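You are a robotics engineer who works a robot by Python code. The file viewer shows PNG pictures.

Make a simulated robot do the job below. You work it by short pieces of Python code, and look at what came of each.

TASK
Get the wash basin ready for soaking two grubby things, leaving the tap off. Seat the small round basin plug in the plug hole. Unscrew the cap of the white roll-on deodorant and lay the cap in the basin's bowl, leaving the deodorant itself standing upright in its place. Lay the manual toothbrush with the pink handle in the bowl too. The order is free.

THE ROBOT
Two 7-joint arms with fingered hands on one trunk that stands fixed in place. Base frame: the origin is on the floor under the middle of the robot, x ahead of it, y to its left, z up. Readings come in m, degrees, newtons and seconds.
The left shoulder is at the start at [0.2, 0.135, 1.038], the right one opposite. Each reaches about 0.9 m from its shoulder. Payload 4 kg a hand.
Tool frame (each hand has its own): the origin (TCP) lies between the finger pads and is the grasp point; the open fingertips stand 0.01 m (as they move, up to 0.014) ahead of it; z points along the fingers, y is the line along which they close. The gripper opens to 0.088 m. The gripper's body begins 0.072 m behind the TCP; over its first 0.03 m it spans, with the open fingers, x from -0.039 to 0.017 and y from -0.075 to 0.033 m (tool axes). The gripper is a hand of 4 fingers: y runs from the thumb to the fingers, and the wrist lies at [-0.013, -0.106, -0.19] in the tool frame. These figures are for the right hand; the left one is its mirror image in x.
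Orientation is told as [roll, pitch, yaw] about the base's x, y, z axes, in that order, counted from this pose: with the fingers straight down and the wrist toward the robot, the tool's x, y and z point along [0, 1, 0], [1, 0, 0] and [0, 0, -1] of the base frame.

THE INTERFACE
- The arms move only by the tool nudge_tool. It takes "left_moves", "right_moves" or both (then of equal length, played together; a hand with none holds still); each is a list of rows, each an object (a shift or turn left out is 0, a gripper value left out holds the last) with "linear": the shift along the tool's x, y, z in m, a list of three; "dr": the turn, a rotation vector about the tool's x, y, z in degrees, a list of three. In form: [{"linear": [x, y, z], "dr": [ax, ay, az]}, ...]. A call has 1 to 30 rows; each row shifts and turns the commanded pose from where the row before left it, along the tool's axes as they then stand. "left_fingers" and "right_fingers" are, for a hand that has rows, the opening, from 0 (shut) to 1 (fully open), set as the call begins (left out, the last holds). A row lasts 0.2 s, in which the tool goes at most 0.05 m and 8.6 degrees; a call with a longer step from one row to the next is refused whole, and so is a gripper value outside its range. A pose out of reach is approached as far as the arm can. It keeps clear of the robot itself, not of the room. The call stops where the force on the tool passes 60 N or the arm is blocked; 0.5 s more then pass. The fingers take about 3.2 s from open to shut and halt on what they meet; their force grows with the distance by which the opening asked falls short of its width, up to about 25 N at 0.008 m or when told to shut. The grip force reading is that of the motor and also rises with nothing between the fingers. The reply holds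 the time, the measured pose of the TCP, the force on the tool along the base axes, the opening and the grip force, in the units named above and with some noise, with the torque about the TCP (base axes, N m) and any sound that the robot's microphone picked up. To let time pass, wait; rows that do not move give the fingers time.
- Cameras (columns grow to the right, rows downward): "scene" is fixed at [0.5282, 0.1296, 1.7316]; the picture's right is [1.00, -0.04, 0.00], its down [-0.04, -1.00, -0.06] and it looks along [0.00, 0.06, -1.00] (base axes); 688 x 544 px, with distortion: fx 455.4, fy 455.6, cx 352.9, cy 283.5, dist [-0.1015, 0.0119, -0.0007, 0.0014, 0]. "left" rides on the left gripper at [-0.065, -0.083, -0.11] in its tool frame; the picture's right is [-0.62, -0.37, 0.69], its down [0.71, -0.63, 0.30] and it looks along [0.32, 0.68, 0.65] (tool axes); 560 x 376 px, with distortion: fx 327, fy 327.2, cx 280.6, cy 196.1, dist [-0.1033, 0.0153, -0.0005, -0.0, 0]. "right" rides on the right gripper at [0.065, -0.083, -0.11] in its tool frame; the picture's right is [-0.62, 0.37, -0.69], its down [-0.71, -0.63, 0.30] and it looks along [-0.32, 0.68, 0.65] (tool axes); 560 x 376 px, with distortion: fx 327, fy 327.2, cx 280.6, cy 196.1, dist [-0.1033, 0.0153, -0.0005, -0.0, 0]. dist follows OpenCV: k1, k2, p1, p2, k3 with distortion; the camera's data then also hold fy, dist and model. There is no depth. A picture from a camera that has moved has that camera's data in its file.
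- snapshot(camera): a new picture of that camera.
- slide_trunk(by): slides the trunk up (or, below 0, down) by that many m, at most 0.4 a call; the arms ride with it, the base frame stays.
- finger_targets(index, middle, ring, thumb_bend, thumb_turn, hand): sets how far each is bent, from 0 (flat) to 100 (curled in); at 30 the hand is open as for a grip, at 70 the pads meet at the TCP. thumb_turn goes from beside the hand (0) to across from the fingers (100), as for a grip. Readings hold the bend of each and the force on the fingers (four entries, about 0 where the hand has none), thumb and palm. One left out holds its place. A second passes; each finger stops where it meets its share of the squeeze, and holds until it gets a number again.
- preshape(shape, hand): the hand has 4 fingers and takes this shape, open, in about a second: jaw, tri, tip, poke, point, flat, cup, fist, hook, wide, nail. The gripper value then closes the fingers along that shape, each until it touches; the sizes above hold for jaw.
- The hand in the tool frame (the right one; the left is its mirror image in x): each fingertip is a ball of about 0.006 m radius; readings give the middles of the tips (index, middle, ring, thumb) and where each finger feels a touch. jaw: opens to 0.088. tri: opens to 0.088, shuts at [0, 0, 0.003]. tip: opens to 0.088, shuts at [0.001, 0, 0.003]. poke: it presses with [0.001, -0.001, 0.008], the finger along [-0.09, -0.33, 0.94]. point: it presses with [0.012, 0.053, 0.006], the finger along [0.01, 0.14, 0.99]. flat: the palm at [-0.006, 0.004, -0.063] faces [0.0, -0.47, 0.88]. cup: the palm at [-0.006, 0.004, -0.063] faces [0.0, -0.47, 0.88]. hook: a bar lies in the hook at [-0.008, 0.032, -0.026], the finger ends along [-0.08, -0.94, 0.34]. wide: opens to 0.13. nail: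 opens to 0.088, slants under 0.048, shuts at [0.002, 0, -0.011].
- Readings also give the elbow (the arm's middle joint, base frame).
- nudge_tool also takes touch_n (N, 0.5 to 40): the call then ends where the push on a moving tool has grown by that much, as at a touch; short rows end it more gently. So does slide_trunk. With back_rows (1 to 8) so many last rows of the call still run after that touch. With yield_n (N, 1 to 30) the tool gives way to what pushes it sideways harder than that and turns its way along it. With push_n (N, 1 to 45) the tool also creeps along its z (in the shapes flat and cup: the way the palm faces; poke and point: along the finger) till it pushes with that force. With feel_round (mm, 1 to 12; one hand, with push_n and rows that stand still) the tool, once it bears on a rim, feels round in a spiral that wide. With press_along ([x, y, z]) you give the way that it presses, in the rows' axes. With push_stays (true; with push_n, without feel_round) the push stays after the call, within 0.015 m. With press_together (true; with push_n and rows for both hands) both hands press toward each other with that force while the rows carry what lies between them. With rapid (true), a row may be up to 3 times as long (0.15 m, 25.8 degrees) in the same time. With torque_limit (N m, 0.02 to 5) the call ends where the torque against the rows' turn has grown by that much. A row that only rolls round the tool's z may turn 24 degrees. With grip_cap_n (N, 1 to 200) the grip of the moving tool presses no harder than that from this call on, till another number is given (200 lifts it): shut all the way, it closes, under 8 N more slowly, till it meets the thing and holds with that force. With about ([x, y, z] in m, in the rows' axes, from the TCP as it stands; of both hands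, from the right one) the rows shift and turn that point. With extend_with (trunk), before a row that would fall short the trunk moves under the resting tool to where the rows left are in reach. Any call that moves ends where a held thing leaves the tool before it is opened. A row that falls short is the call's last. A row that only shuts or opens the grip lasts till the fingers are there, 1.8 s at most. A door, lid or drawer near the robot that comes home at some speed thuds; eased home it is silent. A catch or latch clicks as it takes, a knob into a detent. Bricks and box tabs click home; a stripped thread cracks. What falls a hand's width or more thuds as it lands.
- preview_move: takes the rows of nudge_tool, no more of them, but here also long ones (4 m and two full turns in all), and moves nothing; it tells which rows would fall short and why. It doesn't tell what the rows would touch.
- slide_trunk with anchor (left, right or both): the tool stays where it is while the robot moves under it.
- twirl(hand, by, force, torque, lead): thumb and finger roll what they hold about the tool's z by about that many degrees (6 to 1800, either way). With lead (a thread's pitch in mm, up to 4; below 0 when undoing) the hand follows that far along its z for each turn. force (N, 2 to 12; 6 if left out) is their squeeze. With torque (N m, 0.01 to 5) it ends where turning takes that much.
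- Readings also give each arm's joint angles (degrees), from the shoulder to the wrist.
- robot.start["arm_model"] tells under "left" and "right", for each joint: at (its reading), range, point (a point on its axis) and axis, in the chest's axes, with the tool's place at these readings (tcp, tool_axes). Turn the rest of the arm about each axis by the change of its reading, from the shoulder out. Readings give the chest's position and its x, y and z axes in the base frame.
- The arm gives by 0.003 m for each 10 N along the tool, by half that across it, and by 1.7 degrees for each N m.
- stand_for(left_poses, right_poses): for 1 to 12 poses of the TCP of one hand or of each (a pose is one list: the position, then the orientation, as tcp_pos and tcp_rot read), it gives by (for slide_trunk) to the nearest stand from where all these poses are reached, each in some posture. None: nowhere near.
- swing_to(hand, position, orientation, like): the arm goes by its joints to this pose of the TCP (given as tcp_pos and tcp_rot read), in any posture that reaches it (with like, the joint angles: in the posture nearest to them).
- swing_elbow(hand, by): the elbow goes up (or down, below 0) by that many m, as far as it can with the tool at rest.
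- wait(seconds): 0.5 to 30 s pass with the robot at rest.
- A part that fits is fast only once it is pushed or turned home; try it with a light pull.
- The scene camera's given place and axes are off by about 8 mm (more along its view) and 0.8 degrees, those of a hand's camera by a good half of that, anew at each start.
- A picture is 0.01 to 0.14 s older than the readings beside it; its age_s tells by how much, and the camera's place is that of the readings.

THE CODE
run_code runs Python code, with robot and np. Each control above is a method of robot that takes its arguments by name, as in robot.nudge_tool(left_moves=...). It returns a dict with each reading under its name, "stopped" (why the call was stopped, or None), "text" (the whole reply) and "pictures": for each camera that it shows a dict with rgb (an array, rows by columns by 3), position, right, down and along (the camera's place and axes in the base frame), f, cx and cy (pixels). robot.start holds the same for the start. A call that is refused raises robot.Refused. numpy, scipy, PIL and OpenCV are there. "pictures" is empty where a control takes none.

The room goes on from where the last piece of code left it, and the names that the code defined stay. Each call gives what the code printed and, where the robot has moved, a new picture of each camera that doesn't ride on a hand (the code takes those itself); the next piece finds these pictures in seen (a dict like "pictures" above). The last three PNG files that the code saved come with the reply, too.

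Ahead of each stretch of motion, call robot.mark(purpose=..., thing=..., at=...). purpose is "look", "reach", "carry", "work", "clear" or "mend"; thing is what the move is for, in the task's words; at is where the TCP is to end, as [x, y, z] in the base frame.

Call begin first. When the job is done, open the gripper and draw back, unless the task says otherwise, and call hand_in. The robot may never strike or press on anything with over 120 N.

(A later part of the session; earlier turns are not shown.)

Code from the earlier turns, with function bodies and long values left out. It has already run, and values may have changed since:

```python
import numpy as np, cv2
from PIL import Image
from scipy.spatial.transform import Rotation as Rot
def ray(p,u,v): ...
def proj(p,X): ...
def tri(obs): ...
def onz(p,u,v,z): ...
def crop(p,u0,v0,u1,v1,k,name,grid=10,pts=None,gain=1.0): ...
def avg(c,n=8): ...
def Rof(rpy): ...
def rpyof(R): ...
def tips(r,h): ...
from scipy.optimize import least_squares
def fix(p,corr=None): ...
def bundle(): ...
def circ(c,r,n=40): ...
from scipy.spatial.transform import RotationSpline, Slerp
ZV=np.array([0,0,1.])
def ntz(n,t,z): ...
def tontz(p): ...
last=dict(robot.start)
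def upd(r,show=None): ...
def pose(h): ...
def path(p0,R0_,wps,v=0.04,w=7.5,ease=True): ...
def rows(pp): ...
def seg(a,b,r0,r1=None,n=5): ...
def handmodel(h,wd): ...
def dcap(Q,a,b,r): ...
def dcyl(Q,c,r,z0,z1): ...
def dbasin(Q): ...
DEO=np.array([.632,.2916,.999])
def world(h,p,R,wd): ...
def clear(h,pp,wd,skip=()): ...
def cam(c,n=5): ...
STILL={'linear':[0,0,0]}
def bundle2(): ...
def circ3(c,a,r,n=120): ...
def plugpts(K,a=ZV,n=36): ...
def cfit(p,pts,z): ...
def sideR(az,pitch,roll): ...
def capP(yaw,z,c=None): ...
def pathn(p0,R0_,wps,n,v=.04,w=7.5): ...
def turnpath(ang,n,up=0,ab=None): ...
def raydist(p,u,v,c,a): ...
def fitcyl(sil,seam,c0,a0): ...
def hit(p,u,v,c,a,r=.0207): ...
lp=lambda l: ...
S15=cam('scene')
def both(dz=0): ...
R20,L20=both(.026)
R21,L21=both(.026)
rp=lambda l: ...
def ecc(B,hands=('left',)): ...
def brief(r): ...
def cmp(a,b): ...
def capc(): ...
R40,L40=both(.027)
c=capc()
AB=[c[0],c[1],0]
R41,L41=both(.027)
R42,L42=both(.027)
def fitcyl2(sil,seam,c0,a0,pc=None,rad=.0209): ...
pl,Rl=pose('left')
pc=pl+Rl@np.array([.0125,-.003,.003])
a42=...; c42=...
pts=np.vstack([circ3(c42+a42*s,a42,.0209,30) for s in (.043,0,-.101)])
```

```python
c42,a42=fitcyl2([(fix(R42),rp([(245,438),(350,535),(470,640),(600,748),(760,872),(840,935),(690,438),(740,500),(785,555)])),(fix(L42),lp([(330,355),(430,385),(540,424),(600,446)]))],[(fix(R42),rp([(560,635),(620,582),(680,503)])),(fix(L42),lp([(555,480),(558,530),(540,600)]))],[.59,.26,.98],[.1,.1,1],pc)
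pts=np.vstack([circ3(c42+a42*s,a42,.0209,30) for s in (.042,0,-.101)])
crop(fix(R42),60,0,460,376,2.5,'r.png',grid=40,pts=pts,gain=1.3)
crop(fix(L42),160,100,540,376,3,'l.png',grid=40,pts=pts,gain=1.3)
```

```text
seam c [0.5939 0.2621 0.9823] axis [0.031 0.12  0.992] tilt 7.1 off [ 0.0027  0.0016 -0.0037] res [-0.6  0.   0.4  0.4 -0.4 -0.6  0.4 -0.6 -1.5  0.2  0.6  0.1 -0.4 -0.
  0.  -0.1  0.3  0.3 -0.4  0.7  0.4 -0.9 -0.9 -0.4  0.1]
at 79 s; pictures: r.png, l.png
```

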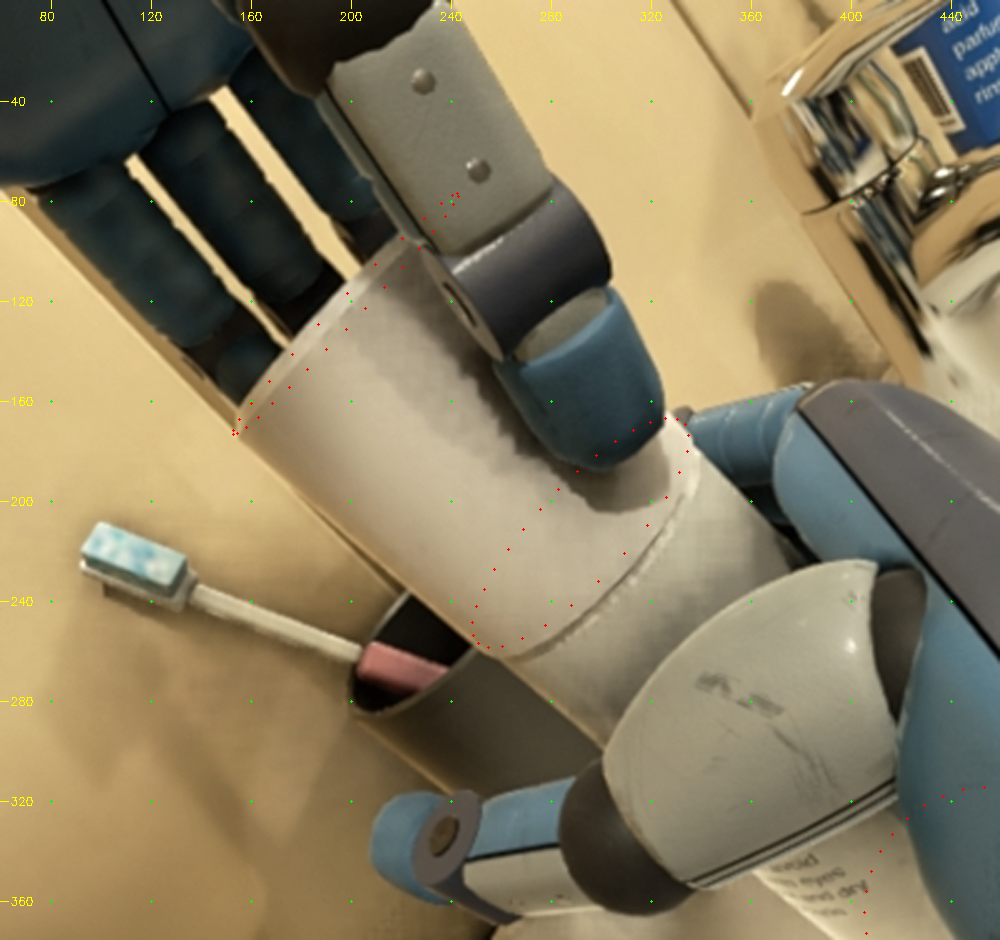

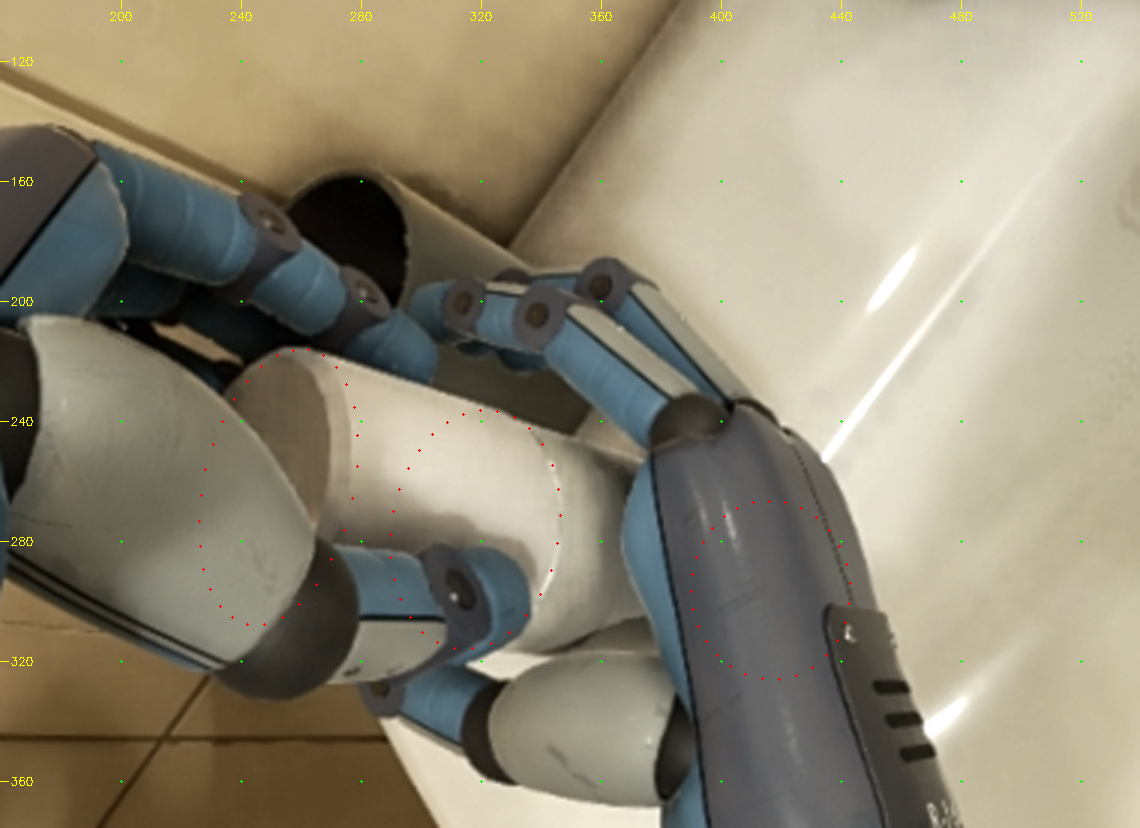

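```python
ax=np.array([.055,.135,.99]);ax/=np.linalg.norm(ax)
pl,Rl=pose('left');pr,Rr_=pose('right')
c0=np.array([.5935,.2615,.9815]);c1=np.array([.626,.286,.966])
rv=Rot.align_vectors([ZV],[ax])[0].as_rotvec()
Rh2=sideR(69,0,3);gh2=np.array([.627,.287,.931])-Rh2@np.array([0,0,.002])
slr=Slerp([0,1],Rot.from_matrix([Rr_,Rh2]))
ppl=[];ppr=[]
for u in [0,.08,.24,.43,.62,.78,.9,.97,1]:
    c=c0+(c1-c0)*np.array([u,u,u*u]);T=Rot.from_euler('z',15*u,degrees=True).as_matrix()@Rot.from_rotvec(rv*u).as_matrix()
    ppl.append((c+T@(pl-c0),T@Rl));ppr.append((pr+(gh2-pr)*u,slr(u).as_matrix()))
print(clear('right',ppr,.06,skip=('deo',)),clear('left',ppl,.035,skip=('deo',)),sep='\n')
t=robot.preview_move(left_moves=rows(ppl),right_moves=rows(ppr))['text'];assert t.startswith('every'),t
r=brief(robot.nudge_tool(left_moves=rows(ppl),right_moves=rows(ppr)));print(capc(),ppl[-1][0],ppr[-1][0])
DEO[:2]=c1[:2]
R43,L43=both(.012)
```

```text
{'wall': (0.102, 'fing', 8), 'cup': (0.019, 'fing', 1), 'tap': (0.104, 'palm', 8), 'handles': (0.255, 'fing', 0), 'brush': (0.065, 'fing', 0), 'basin': (0.018, 'wrist', 8)}
{'wall': (0.087, 'fing', 8), 'cup': (0.031, 'fing', 8), 'tap': (0.097, 'cam', 8), 'handles': (0.17, 'palm', 8), 'brush': (0.056, 'fing', 8), 'basin': (0.126, 'thumb', 8)}
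stopped None 80.8
left_tcp_pos: [0.6345, 0.2791, 0.989]
left_tcp_rot: [5.2, -6.9, 50.2]
left_contact_force: [-0.6, 0.9, -0.3]
left_ft_torque: [0.02, -0.01, -0.02]
left_grip_force: 17.5
left_bend: [60.0, 55.0, 58.0, 55.0, 100.0]
left_finger forces: [6.3, 7.4, 3.8, 0.0, 15.9, 0.0]
left_fingertips: [[-0.0053, 0.0177, 0.0027], [0.0103, 0.0232, 0.0031], [0.023, 0.0201, -0.0012], [-0.0023, -0.0239, 0.0018]]
left_touch: [[-0.004, 0.0146, 0.0032], [0.0092, 0.0183, 0.003], [0.0214, 0.0156, -0.0011], [-0.0003, -0.0211, 0.0031]]
right_tcp_pos: [0.6257, 0.2859, 0.9313]
right_tcp_rot: [90.1, -2.9, -20.7]
right_contact_force: [-0.5, -0.1, 0.7]
right_ft_torque: [0.01, -0.02, -0.02]
right_grip_force: 0.0
right_bend: [44.0, 44.0, 44.0, 45.0, 99.0]
right_finger forces: [0.1, 0.0, 0.0, 0.0, 0.1, 0.0]
right_fingertips: [[0.0048, 0.0337, 0.0027], [-0.0086, 0.0347, 0.0029], [-0.0235, 0.0344, -0.0003], [0.001, -0.0364, 0.0015]]
[ 0.0106 -0.002   0.0253] [0.63542064 0.27860693 0.9876334 ] [0.62628326 0.28513284 0.931     ]
at 81 s; pictures: scene, r.png, l.png
```

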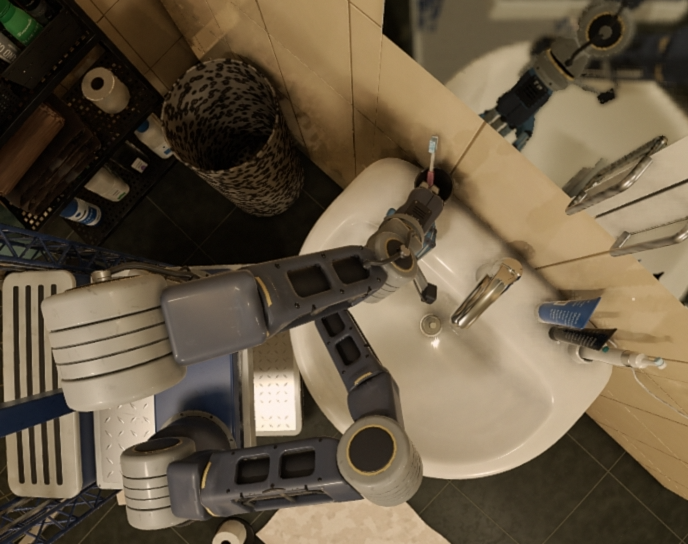

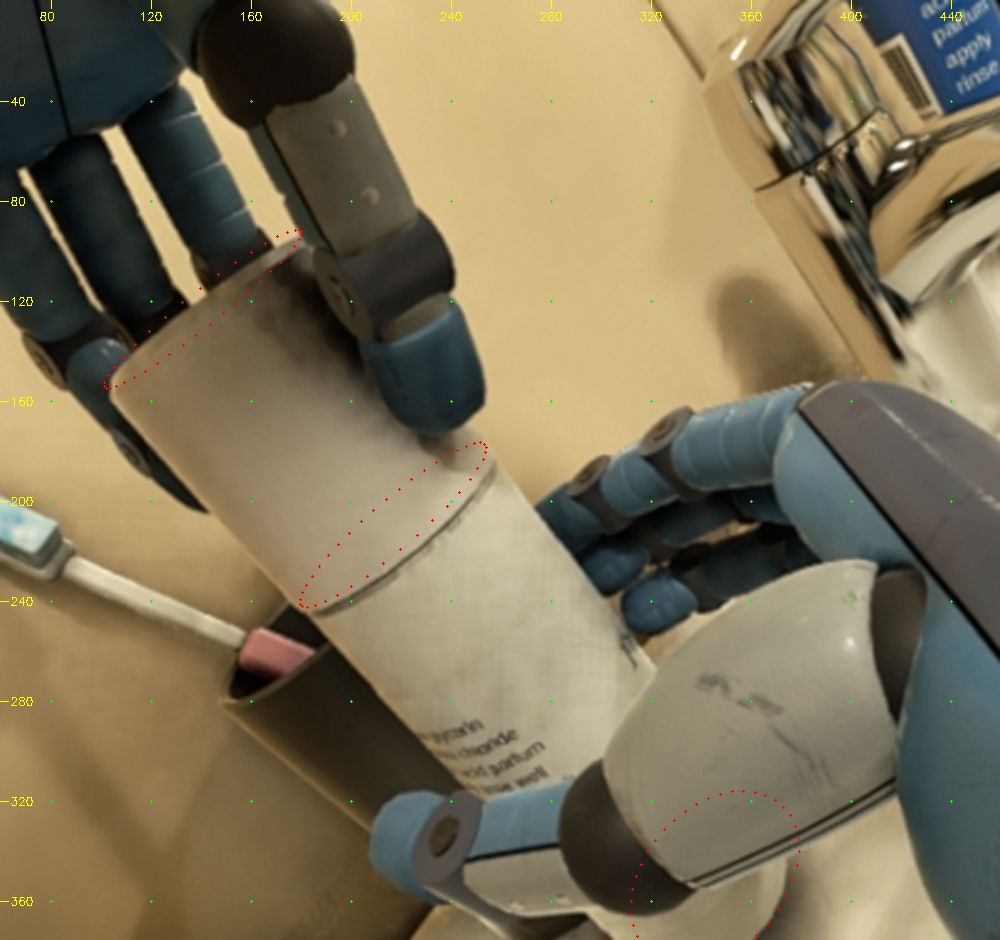

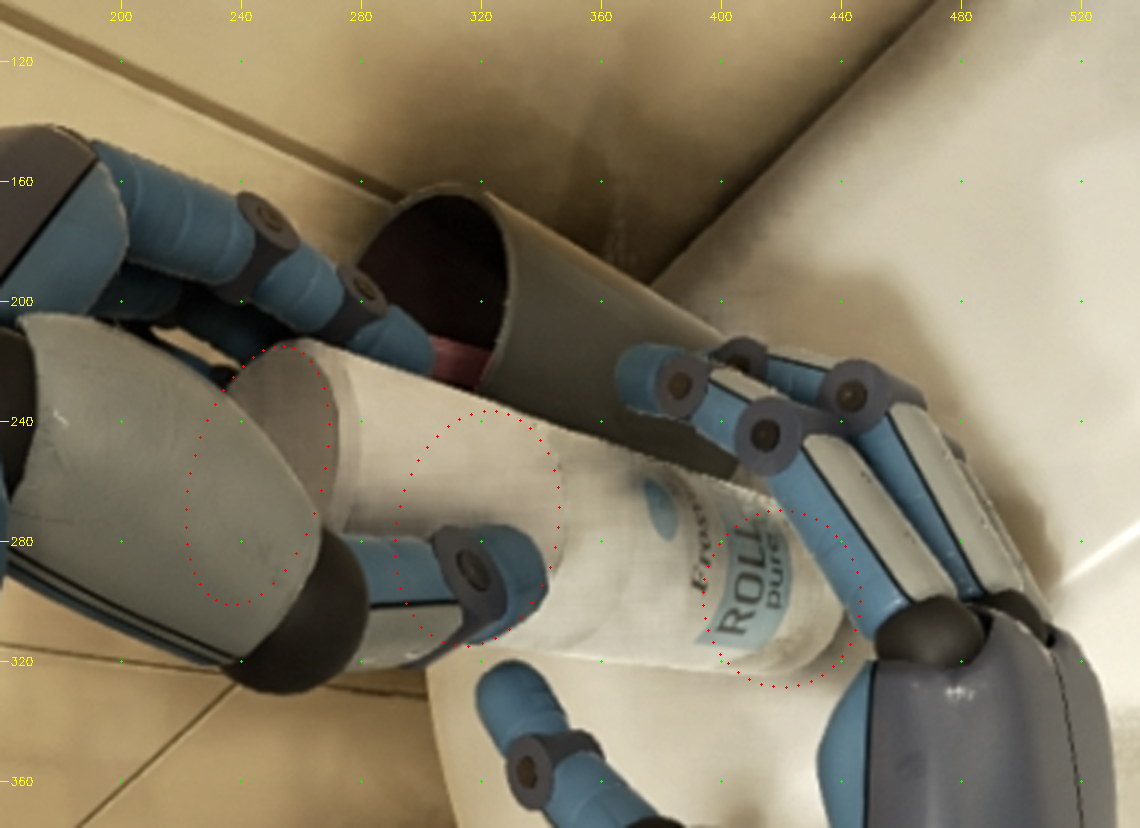

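```python
pl,Rl=pose('left')
c0=np.array([.6265,.2845,.985])
rv=Rot.align_vectors([ZV],[np.array([-.025,-.02,1])])[0].as_rotvec()
ppl=[]
for u,dz in [(0,0),(.5,-.003),(1,-.007),(1,-.010),(1,-.012),(1,-.014),(1,-.016),(1,-.018),(1,-.02)]:
    T=Rot.from_rotvec(rv*u).as_matrix();ppl.append((c0+np.array([.001,.0025,0])*u+ZV*dz+T@(pl-c0),T@Rl))
r=brief(robot.nudge_tool(left_moves=rows(ppl),touch_n=3.5));print(capc())
DEO[:2]=[.6275,.287]
R44,L44=both(0)
```

```text
stopped stopped in row 6 (left hand): the force on the tool changed by as much as was asked; the commanded pose now lies on the row's line, as far along as the tool got 82.5
left_tcp_pos: [0.6371, 0.2827, 0.9773]
left_tcp_rot: [5.3, -5.4, 50.0]
left_contact_force: [-0.3, -0.7, 1.2]
left_ft_torque: [0.01, 0.0, 0.01]
left_grip_force: 21.0
left_bend: [60.0, 54.0, 57.0, 55.0, 100.0]
left_finger forces: [7.9, 8.4, 4.5, 0.1, 18.8, 0.1]
left_fingertips: [[-0.0053, 0.0177, 0.0027], [0.0103, 0.0232, 0.0031], [0.0234, 0.0212, 0.0003], [0.0004, -0.024, 0.002]]
left_touch: [[-0.0024, 0.0136, 0.0028], [0.0094, 0.0197, 0.0035], [0.0221, 0.0169, -0.0008], [0.0004, -0.0215, 0.0028]]
right_tcp_pos: [0.6257, 0.2859, 0.9314]
right_tcp_rot: [90.1, -2.9, -20.7]
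right_contact_force: [-0.4, 0.4, -0.3]
right_ft_torque: [0.02, -0.02, 0.01]
right_grip_force: 0.1
right_bend: [44.0, 44.0, 44.0, 45.0, 99.0]
right_finger forces: [0.1, 0.0, 0.0, 0.0, 0.0, 0.0]
right_fingertips: [[0.0048, 0.0337, 0.0027], [-0.0086, 0.0347, 0.0029], [-0.0235, 0.0344, -0.0003], [0.001, -0.0364, 0.0015]]
stopped in row 6 (left hand): the force on the tool changed by as much as was asked; the commanded pose now lies on the row's line, as far along as the tool got
[ 0.0115 -0.0014  0.0252]
at 82 s; pictures: scene, r.png, l.png
```

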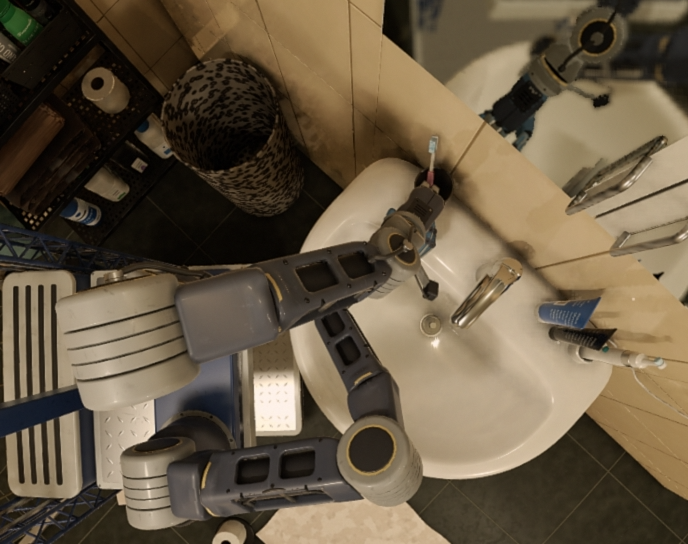

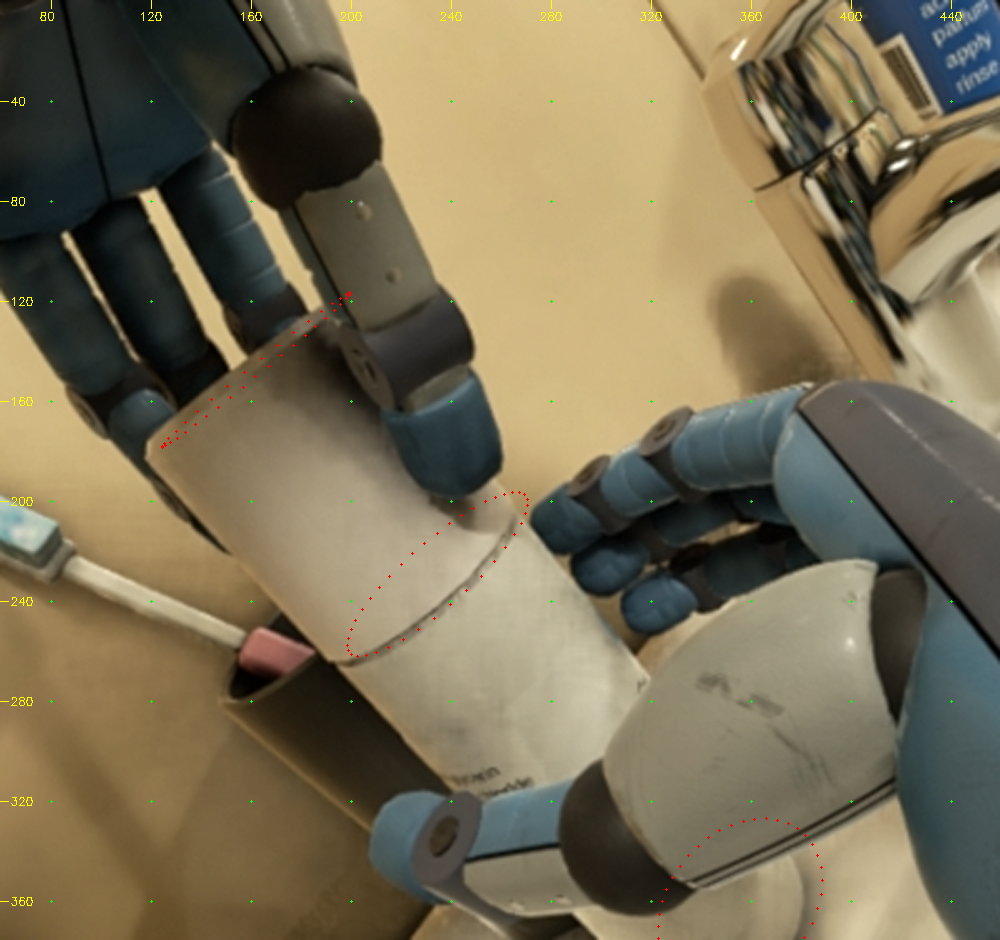

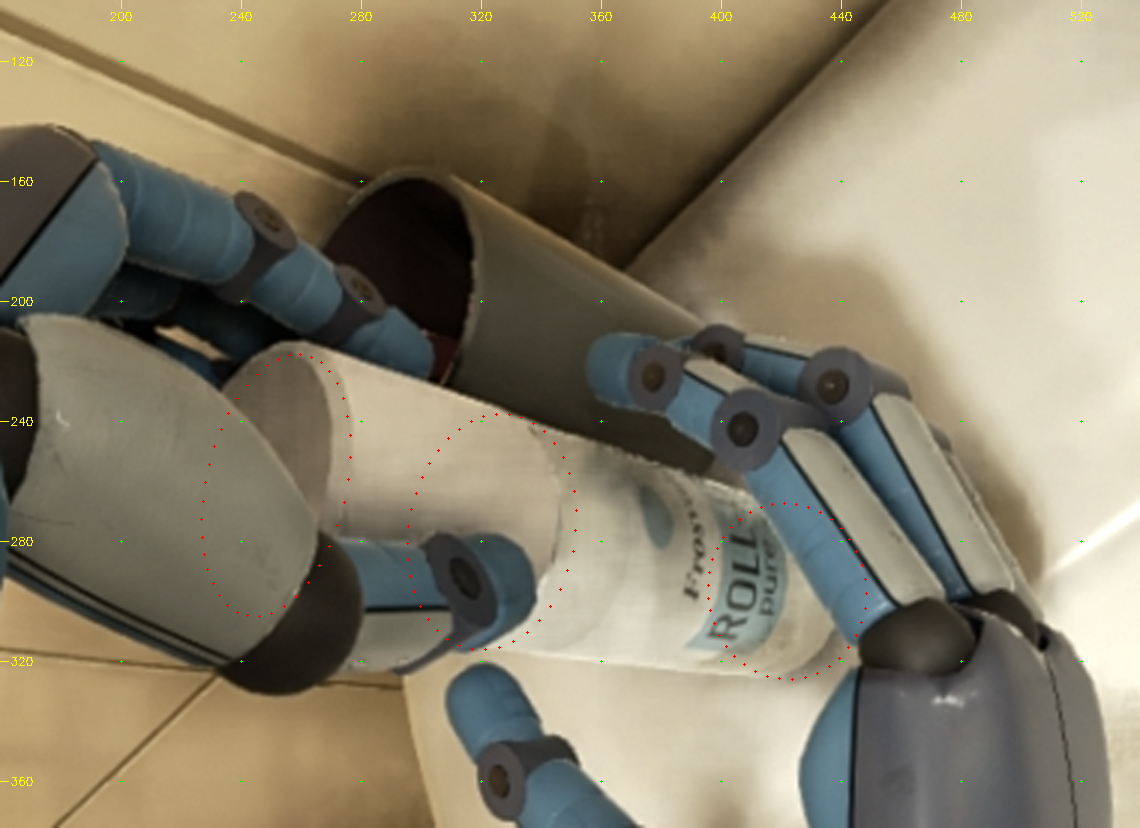

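```python
DEO[:2]=[.6275,.290]
robot.mark(purpose='work',thing='cap of the deodorant',at=[.63,.29,.98])
r=brief(robot.nudge_tool(right_moves=[{'linear':[0,0,.002]}]+[STILL]*7,right_fingers=0,grip_cap_n=13))
R45=cam('right',3)
def vturn(ang,n,up,c=None):
    c=np.r_[(DEO if c is None else c)[:2],0];p,R=pose('left');wt=np.ones(n);wt[0]=.6;wt[-1]=.6;pp=[]
    for u in np.r_[0,np.cumsum(wt)]/wt.sum():
        Z=Rot.from_euler('z',ang*u,degrees=True).as_matrix();pp.append((c+Z@(p-c)+ZV*up*u,Z@R))
    return pp
pp=vturn(62,9,.0006);print(clear('left',pp,.035,skip=('deo',)))
t=robot.preview_move(left_moves=rows(pp))['text'];assert t.startswith('every'),t
assert last['right_finger forces'][4]>7
r=brief(robot.nudge_tool(left_moves=rows(pp)));print(capc())
R46,L46=both(0)
def cmp2(a,b):
    im=np.hstack([cv2.resize(np.clip(q['rgb'][190:376,185:385]*1.3,0,255).astype(np.uint8),None,fx=3.4,fy=3.4,interpolation=cv2.INTER_CUBIC) for q in (a,b)]);Image.fromarray(im).save('s.png')
cmp2(R45,R46)
```

```text
stopped None 84.2
left_tcp_pos: [0.6371, 0.2827, 0.9774]
left_tcp_rot: [5.4, -5.5, 50.0]
left_contact_force: [-0.7, -0.2, 1.5]
left_ft_torque: [0.03, 0.02, -0.02]
left_grip_force: 17.4
left_bend: [60.0, 54.0, 57.0, 55.0, 100.0]
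left_finger forces: [6.5, 7.0, 4.0, 0.0, 15.4, 0.1]
left_fingertips: [[-0.0053, 0.0177, 0.0027], [0.0103, 0.0232, 0.0031], [0.0234, 0.0212, 0.0003], [0.0004, -0.024, 0.002]]
left_touch: [[-0.0033, 0.0143, 0.0027], [0.0096, 0.0199, 0.0029], [0.0228, 0.0168, -0.0013], [0.0009, -0.0207, 0.0031]]
right_tcp_pos: [0.6272, 0.2859, 0.9318]
right_tcp_rot: [90.1, -2.9, -20.7]
right_contact_force: [1.3, -0.3, 0.1]
right_ft_torque: [-0.04, -0.02, 0.04]
right_grip_force: 13.3
right_bend: [55.0, 56.0, 57.0, 53.0, 100.0]
right_finger forces: [7.3, 3.4, 2.6, 0.0, 12.3, 0.1]
right_fingertips: [[0.0048, 0.022, 0.0028], [-0.0091, 0.0225, 0.0038], [-0.0235, 0.0206, -0.0007], [0.0001, -0.0264, 0.0034]]
right_touch: [[0.0054, 0.0186, 0.002], [-0.0086, 0.0181, 0.0029], [-0.0237, 0.0163, 0.001], [0.0, -0.0228, 0.0025]]
{'wall': (0.054, 'cam', 9), 'cup': (0.019, 'fing', 7), 'tap': (0.06, 'cam', 7), 'handles': (0.058, 'wrist', 9), 'brush': (0.042, 'fing', 7), 'basin': (0.116, 'thumb', 0)}
stopped None 86.5
left_tcp_pos: [0.6364, 0.2941, 0.9782]
left_tcp_rot: [5.7, -5.5, 112.3]
left_contact_force: [-0.1, 0.2, 1.8]
left_ft_torque: [0.04, 0.02, -0.07]
left_grip_force: 24.7
left_bend: [60.0, 54.0, 57.0, 55.0, 100.0]
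left_finger forces: [9.9, 10.3, 4.8, 0.0, 22.6, 0.0]
left_fingertips: [[-0.0053, 0.0177, 0.0027], [0.0103, 0.0232, 0.0031], [0.0234, 0.0212, 0.0003], [0.0004, -0.024, 0.002]]
left_touch: [[-0.0039, 0.014, 0.0042], [0.0084, 0.0195, 0.0034], [0.0235, 0.018, -0.0006], [0.001, -0.0195, 0.0022]]
right_tcp_pos: [0.627, 0.2862, 0.9316]
right_tcp_rot: [90.1, -2.9, -20.6]
right_contact_force: [0.6, -0.3, -0.5]
right_ft_torque: [0.01, -0.04, 0.04]
right_grip_force: 12.8
right_bend: [56.0, 57.0, 57.0, 53.0, 100.0]
right_finger forces: [7.8, 3.9, 2.6, 0.1, 13.3, 0.0]
right_fingertips: [[0.0048, 0.022, 0.0028], [-0.0083, 0.0208, 0.0029], [-0.0233, 0.0199, 0.0003], [0.0002, -0.0281, 0.0026]]
right_touch: [[0.0042, 0.0185, 0.0024], [-0.0093, 0.0162, 0.0024], [-0.0227, 0.016, -0.0004], [0.0001, -0.0244, 0.0024]]
[ 0.0115 -0.0014  0.0252]
at 86 s; pictures: scene, r.png, l.png, s.png
```

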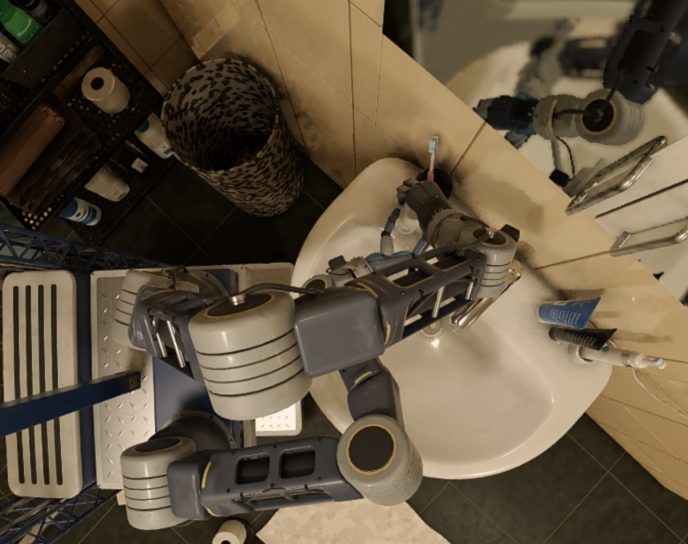

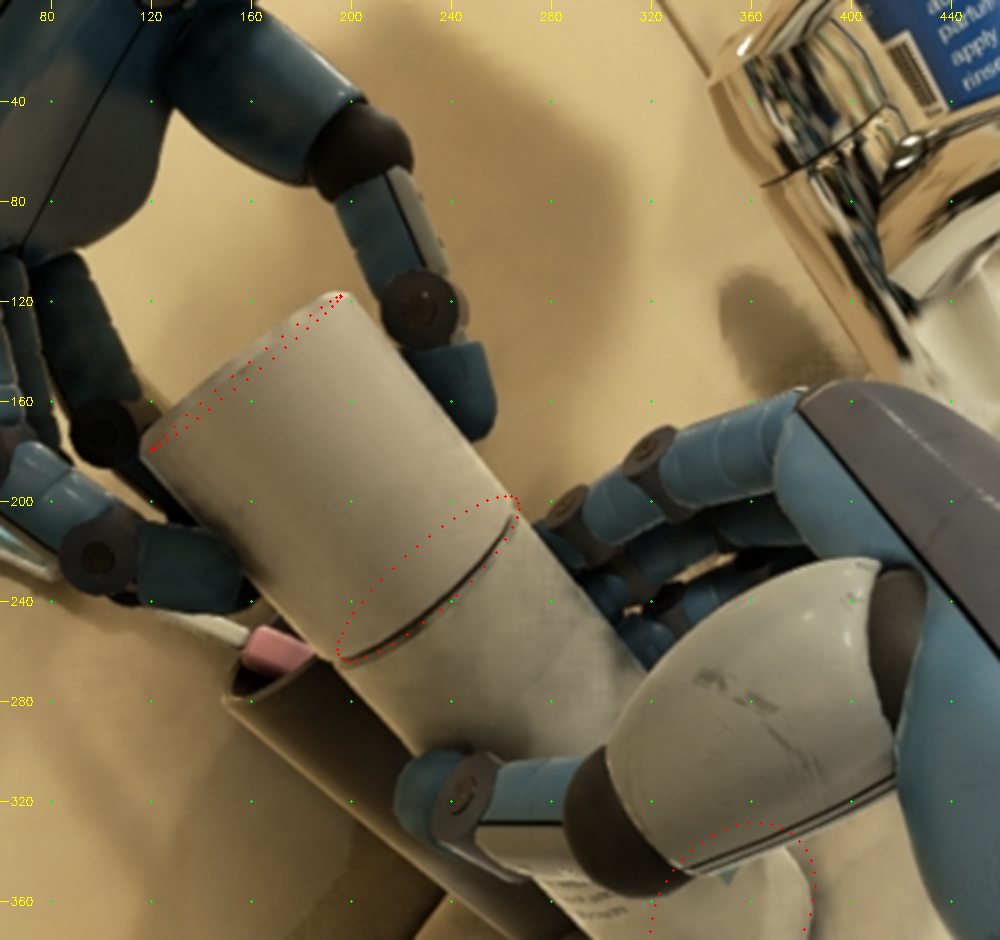

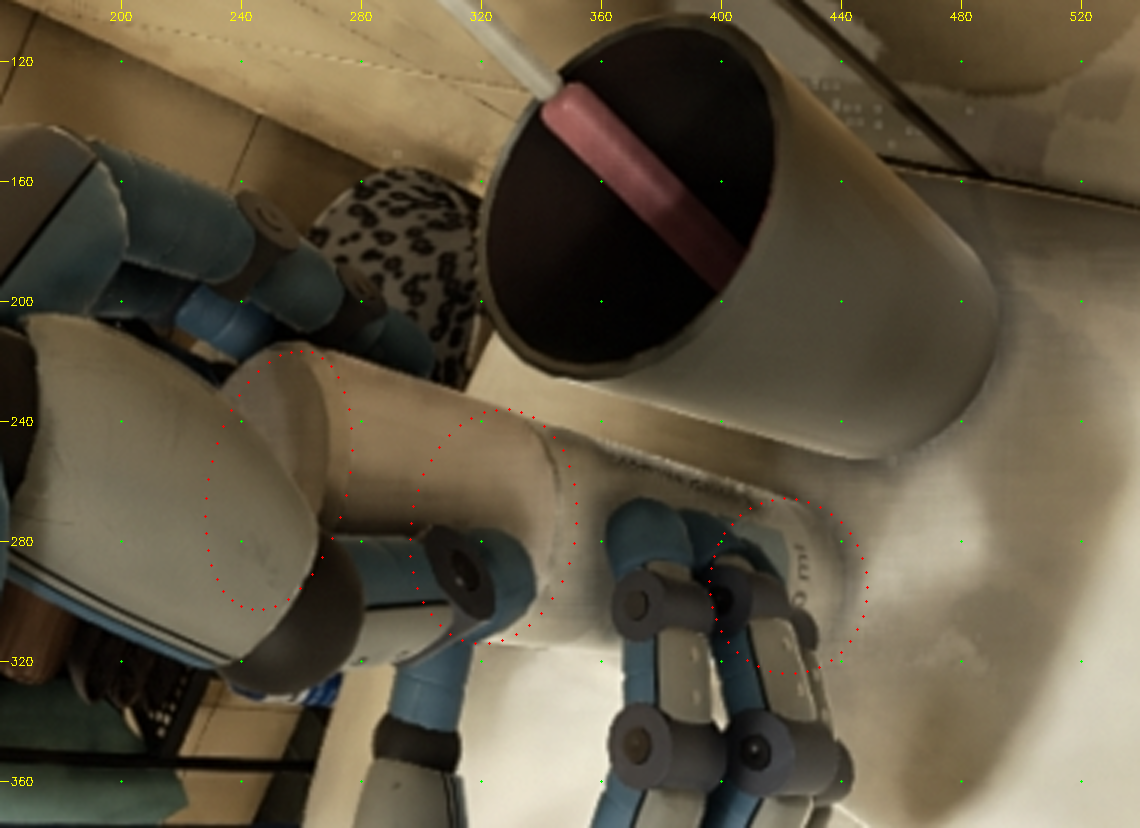

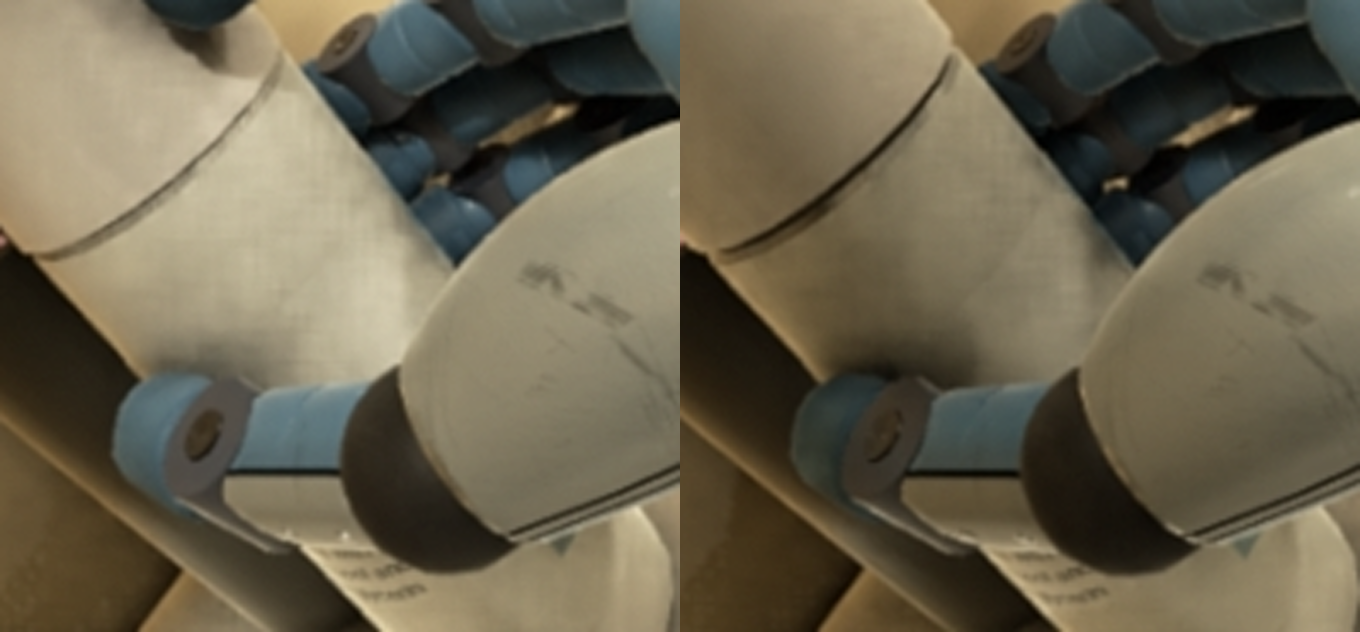

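```python
AB=np.array([.0055,-.002,0])
def backswing(z):
    pl,Rl=pose('left');y=last['left_tcp_rot'][2]
    c0=pl+Rl@AB;c1=np.r_[DEO[:2],z]
    pp=[(c0,Rl)]*2+pathn(c0,Rl,[(c1,Rof([0,0,y-12]))],3)[:1]
    sl=Slerp([0,1],Rot.from_matrix([Rl,Rof([0,0,y-14])]))
    pp+=[(c0+(c1-c0)*u,sl(u).as_matrix()) for u in (.2,.55,1)]
    rem=y-14+45;wt=np.array([.7,1,1,1,1,1,1,1,1,.7,.35]);rw=rows(pp)+[{'dr':[0,0,float(rem*w/wt.sum())]} for w in wt]
    return brief(robot.nudge_tool(left_moves=rw,about=AB.tolist(),left_fingers=.62,grip_cap_n=13))
DEO[:2]=[.6265,.290]
r=backswing(.981)
R47,L47=both(0)
```

```text
stopped None 91.6
left_tcp_pos: [0.623, 0.2852, 0.9813]
left_tcp_rot: [0.0, -0.3, -45.3]
left_contact_force: [-0.3, -0.3, -0.1]
left_ft_torque: [0.04, 0.0, -0.02]
left_grip_force: 0.0
left_bend: [46.0, 45.0, 45.0, 46.0, 100.0]
left_finger forces: [0.0, 0.0, 0.1, 0.1, 0.1, 0.0]
left_fingertips: [[-0.0052, 0.0328, 0.003], [0.009, 0.034, 0.0027], [0.0238, 0.0347, 0.0005], [0.0001, -0.0343, 0.002]]
right_tcp_pos: [0.6266, 0.2882, 0.9306]
right_tcp_rot: [90.0, -2.9, -20.7]
right_contact_force: [0.6, 0.6, -0.7]
right_ft_torque: [-0.03, -0.01, 0.01]
right_grip_force: 12.8
right_bend: [56.0, 56.0, 57.0, 53.0, 100.0]
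right_finger forces: [7.3, 3.9, 2.5, 0.1, 13.7, 0.1]
right_fingertips: [[0.0056, 0.021, 0.0036], [-0.0083, 0.0208, 0.0029], [-0.0233, 0.0199, 0.0003], [0.0002, -0.0281, 0.0026]]
right_touch: [[0.0046, 0.0181, 0.0033], [-0.0081, 0.0166, 0.0032], [-0.0226, 0.0163, 0.0007], [0.0005, -0.024, 0.0029]]
at 92 s; pictures: scene, r.png, l.png
```

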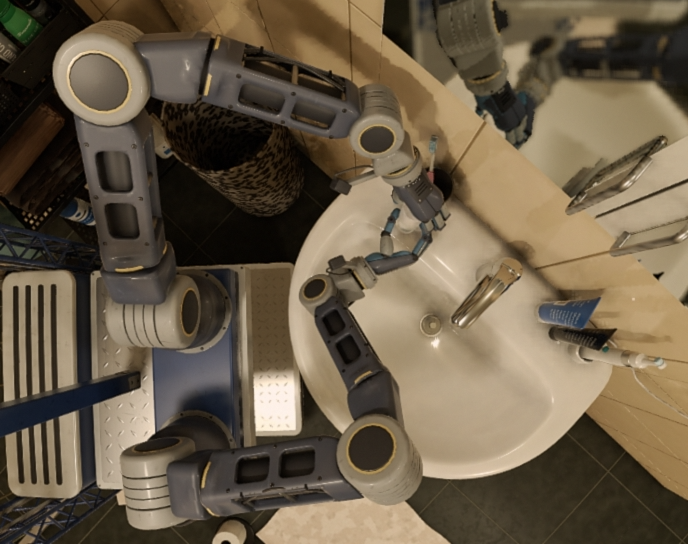

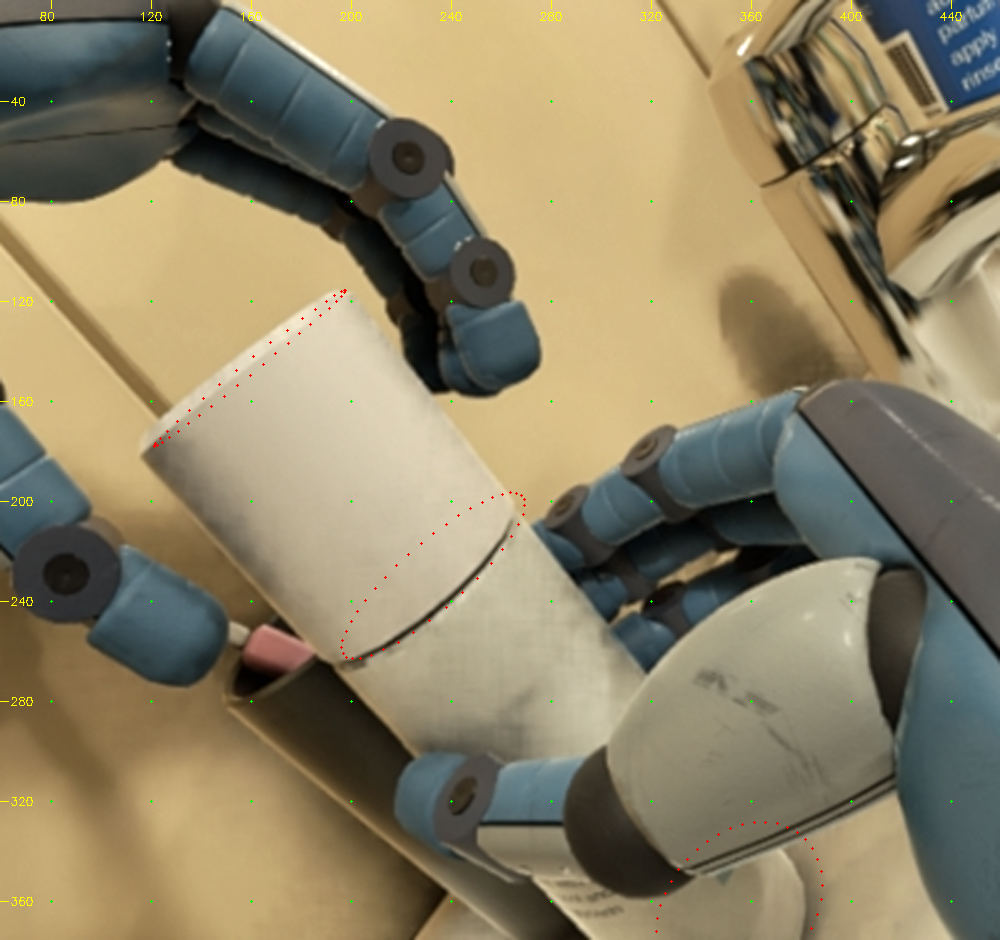

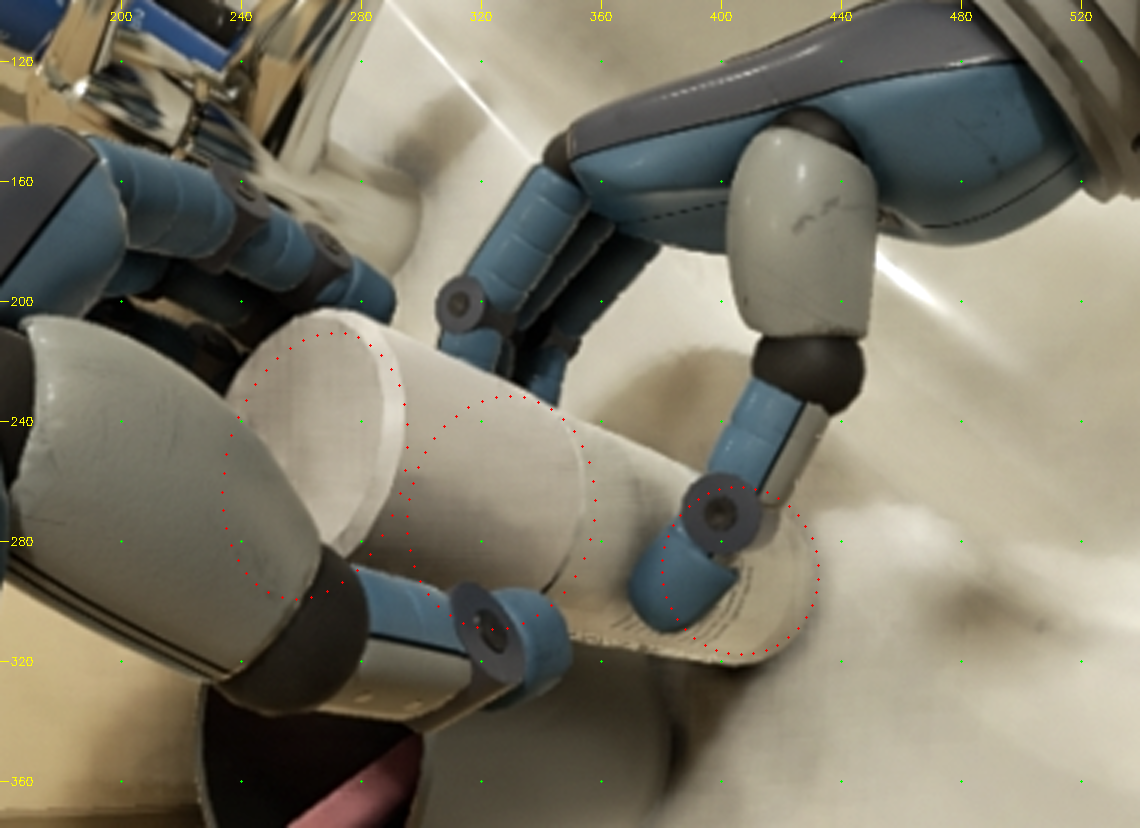

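```python
print(last['left_elbow'],last['left_joint angles'],last['chest position'])
S47=cam('scene')
im=np.hstack([cv2.resize((255*(q['rgb'][0:260,0:220]/255.)**.55).astype(np.uint8),None,fx=3,fy=3,interpolation=cv2.INTER_CUBIC) for q in (S15,S47)]);Image.fromarray(im).save('s.png')
for q,n in ((L21,'l.png'),(L20,'r.png')):
    q2=dict(q);q2['rgb']=(255*(q['rgb']/255.)**.6).astype(np.uint8);crop(q2,0,0,560,376,2,n,grid=40)
```

```text
[0.2534, 0.4064, 1.2713] [86.6, 47.9, 77.9, 111.3, -20.3, 39.0, -53.0] [0.2007, 0.001, 1.0385]
at 92 s; pictures: s.png, l.png, r.png
```

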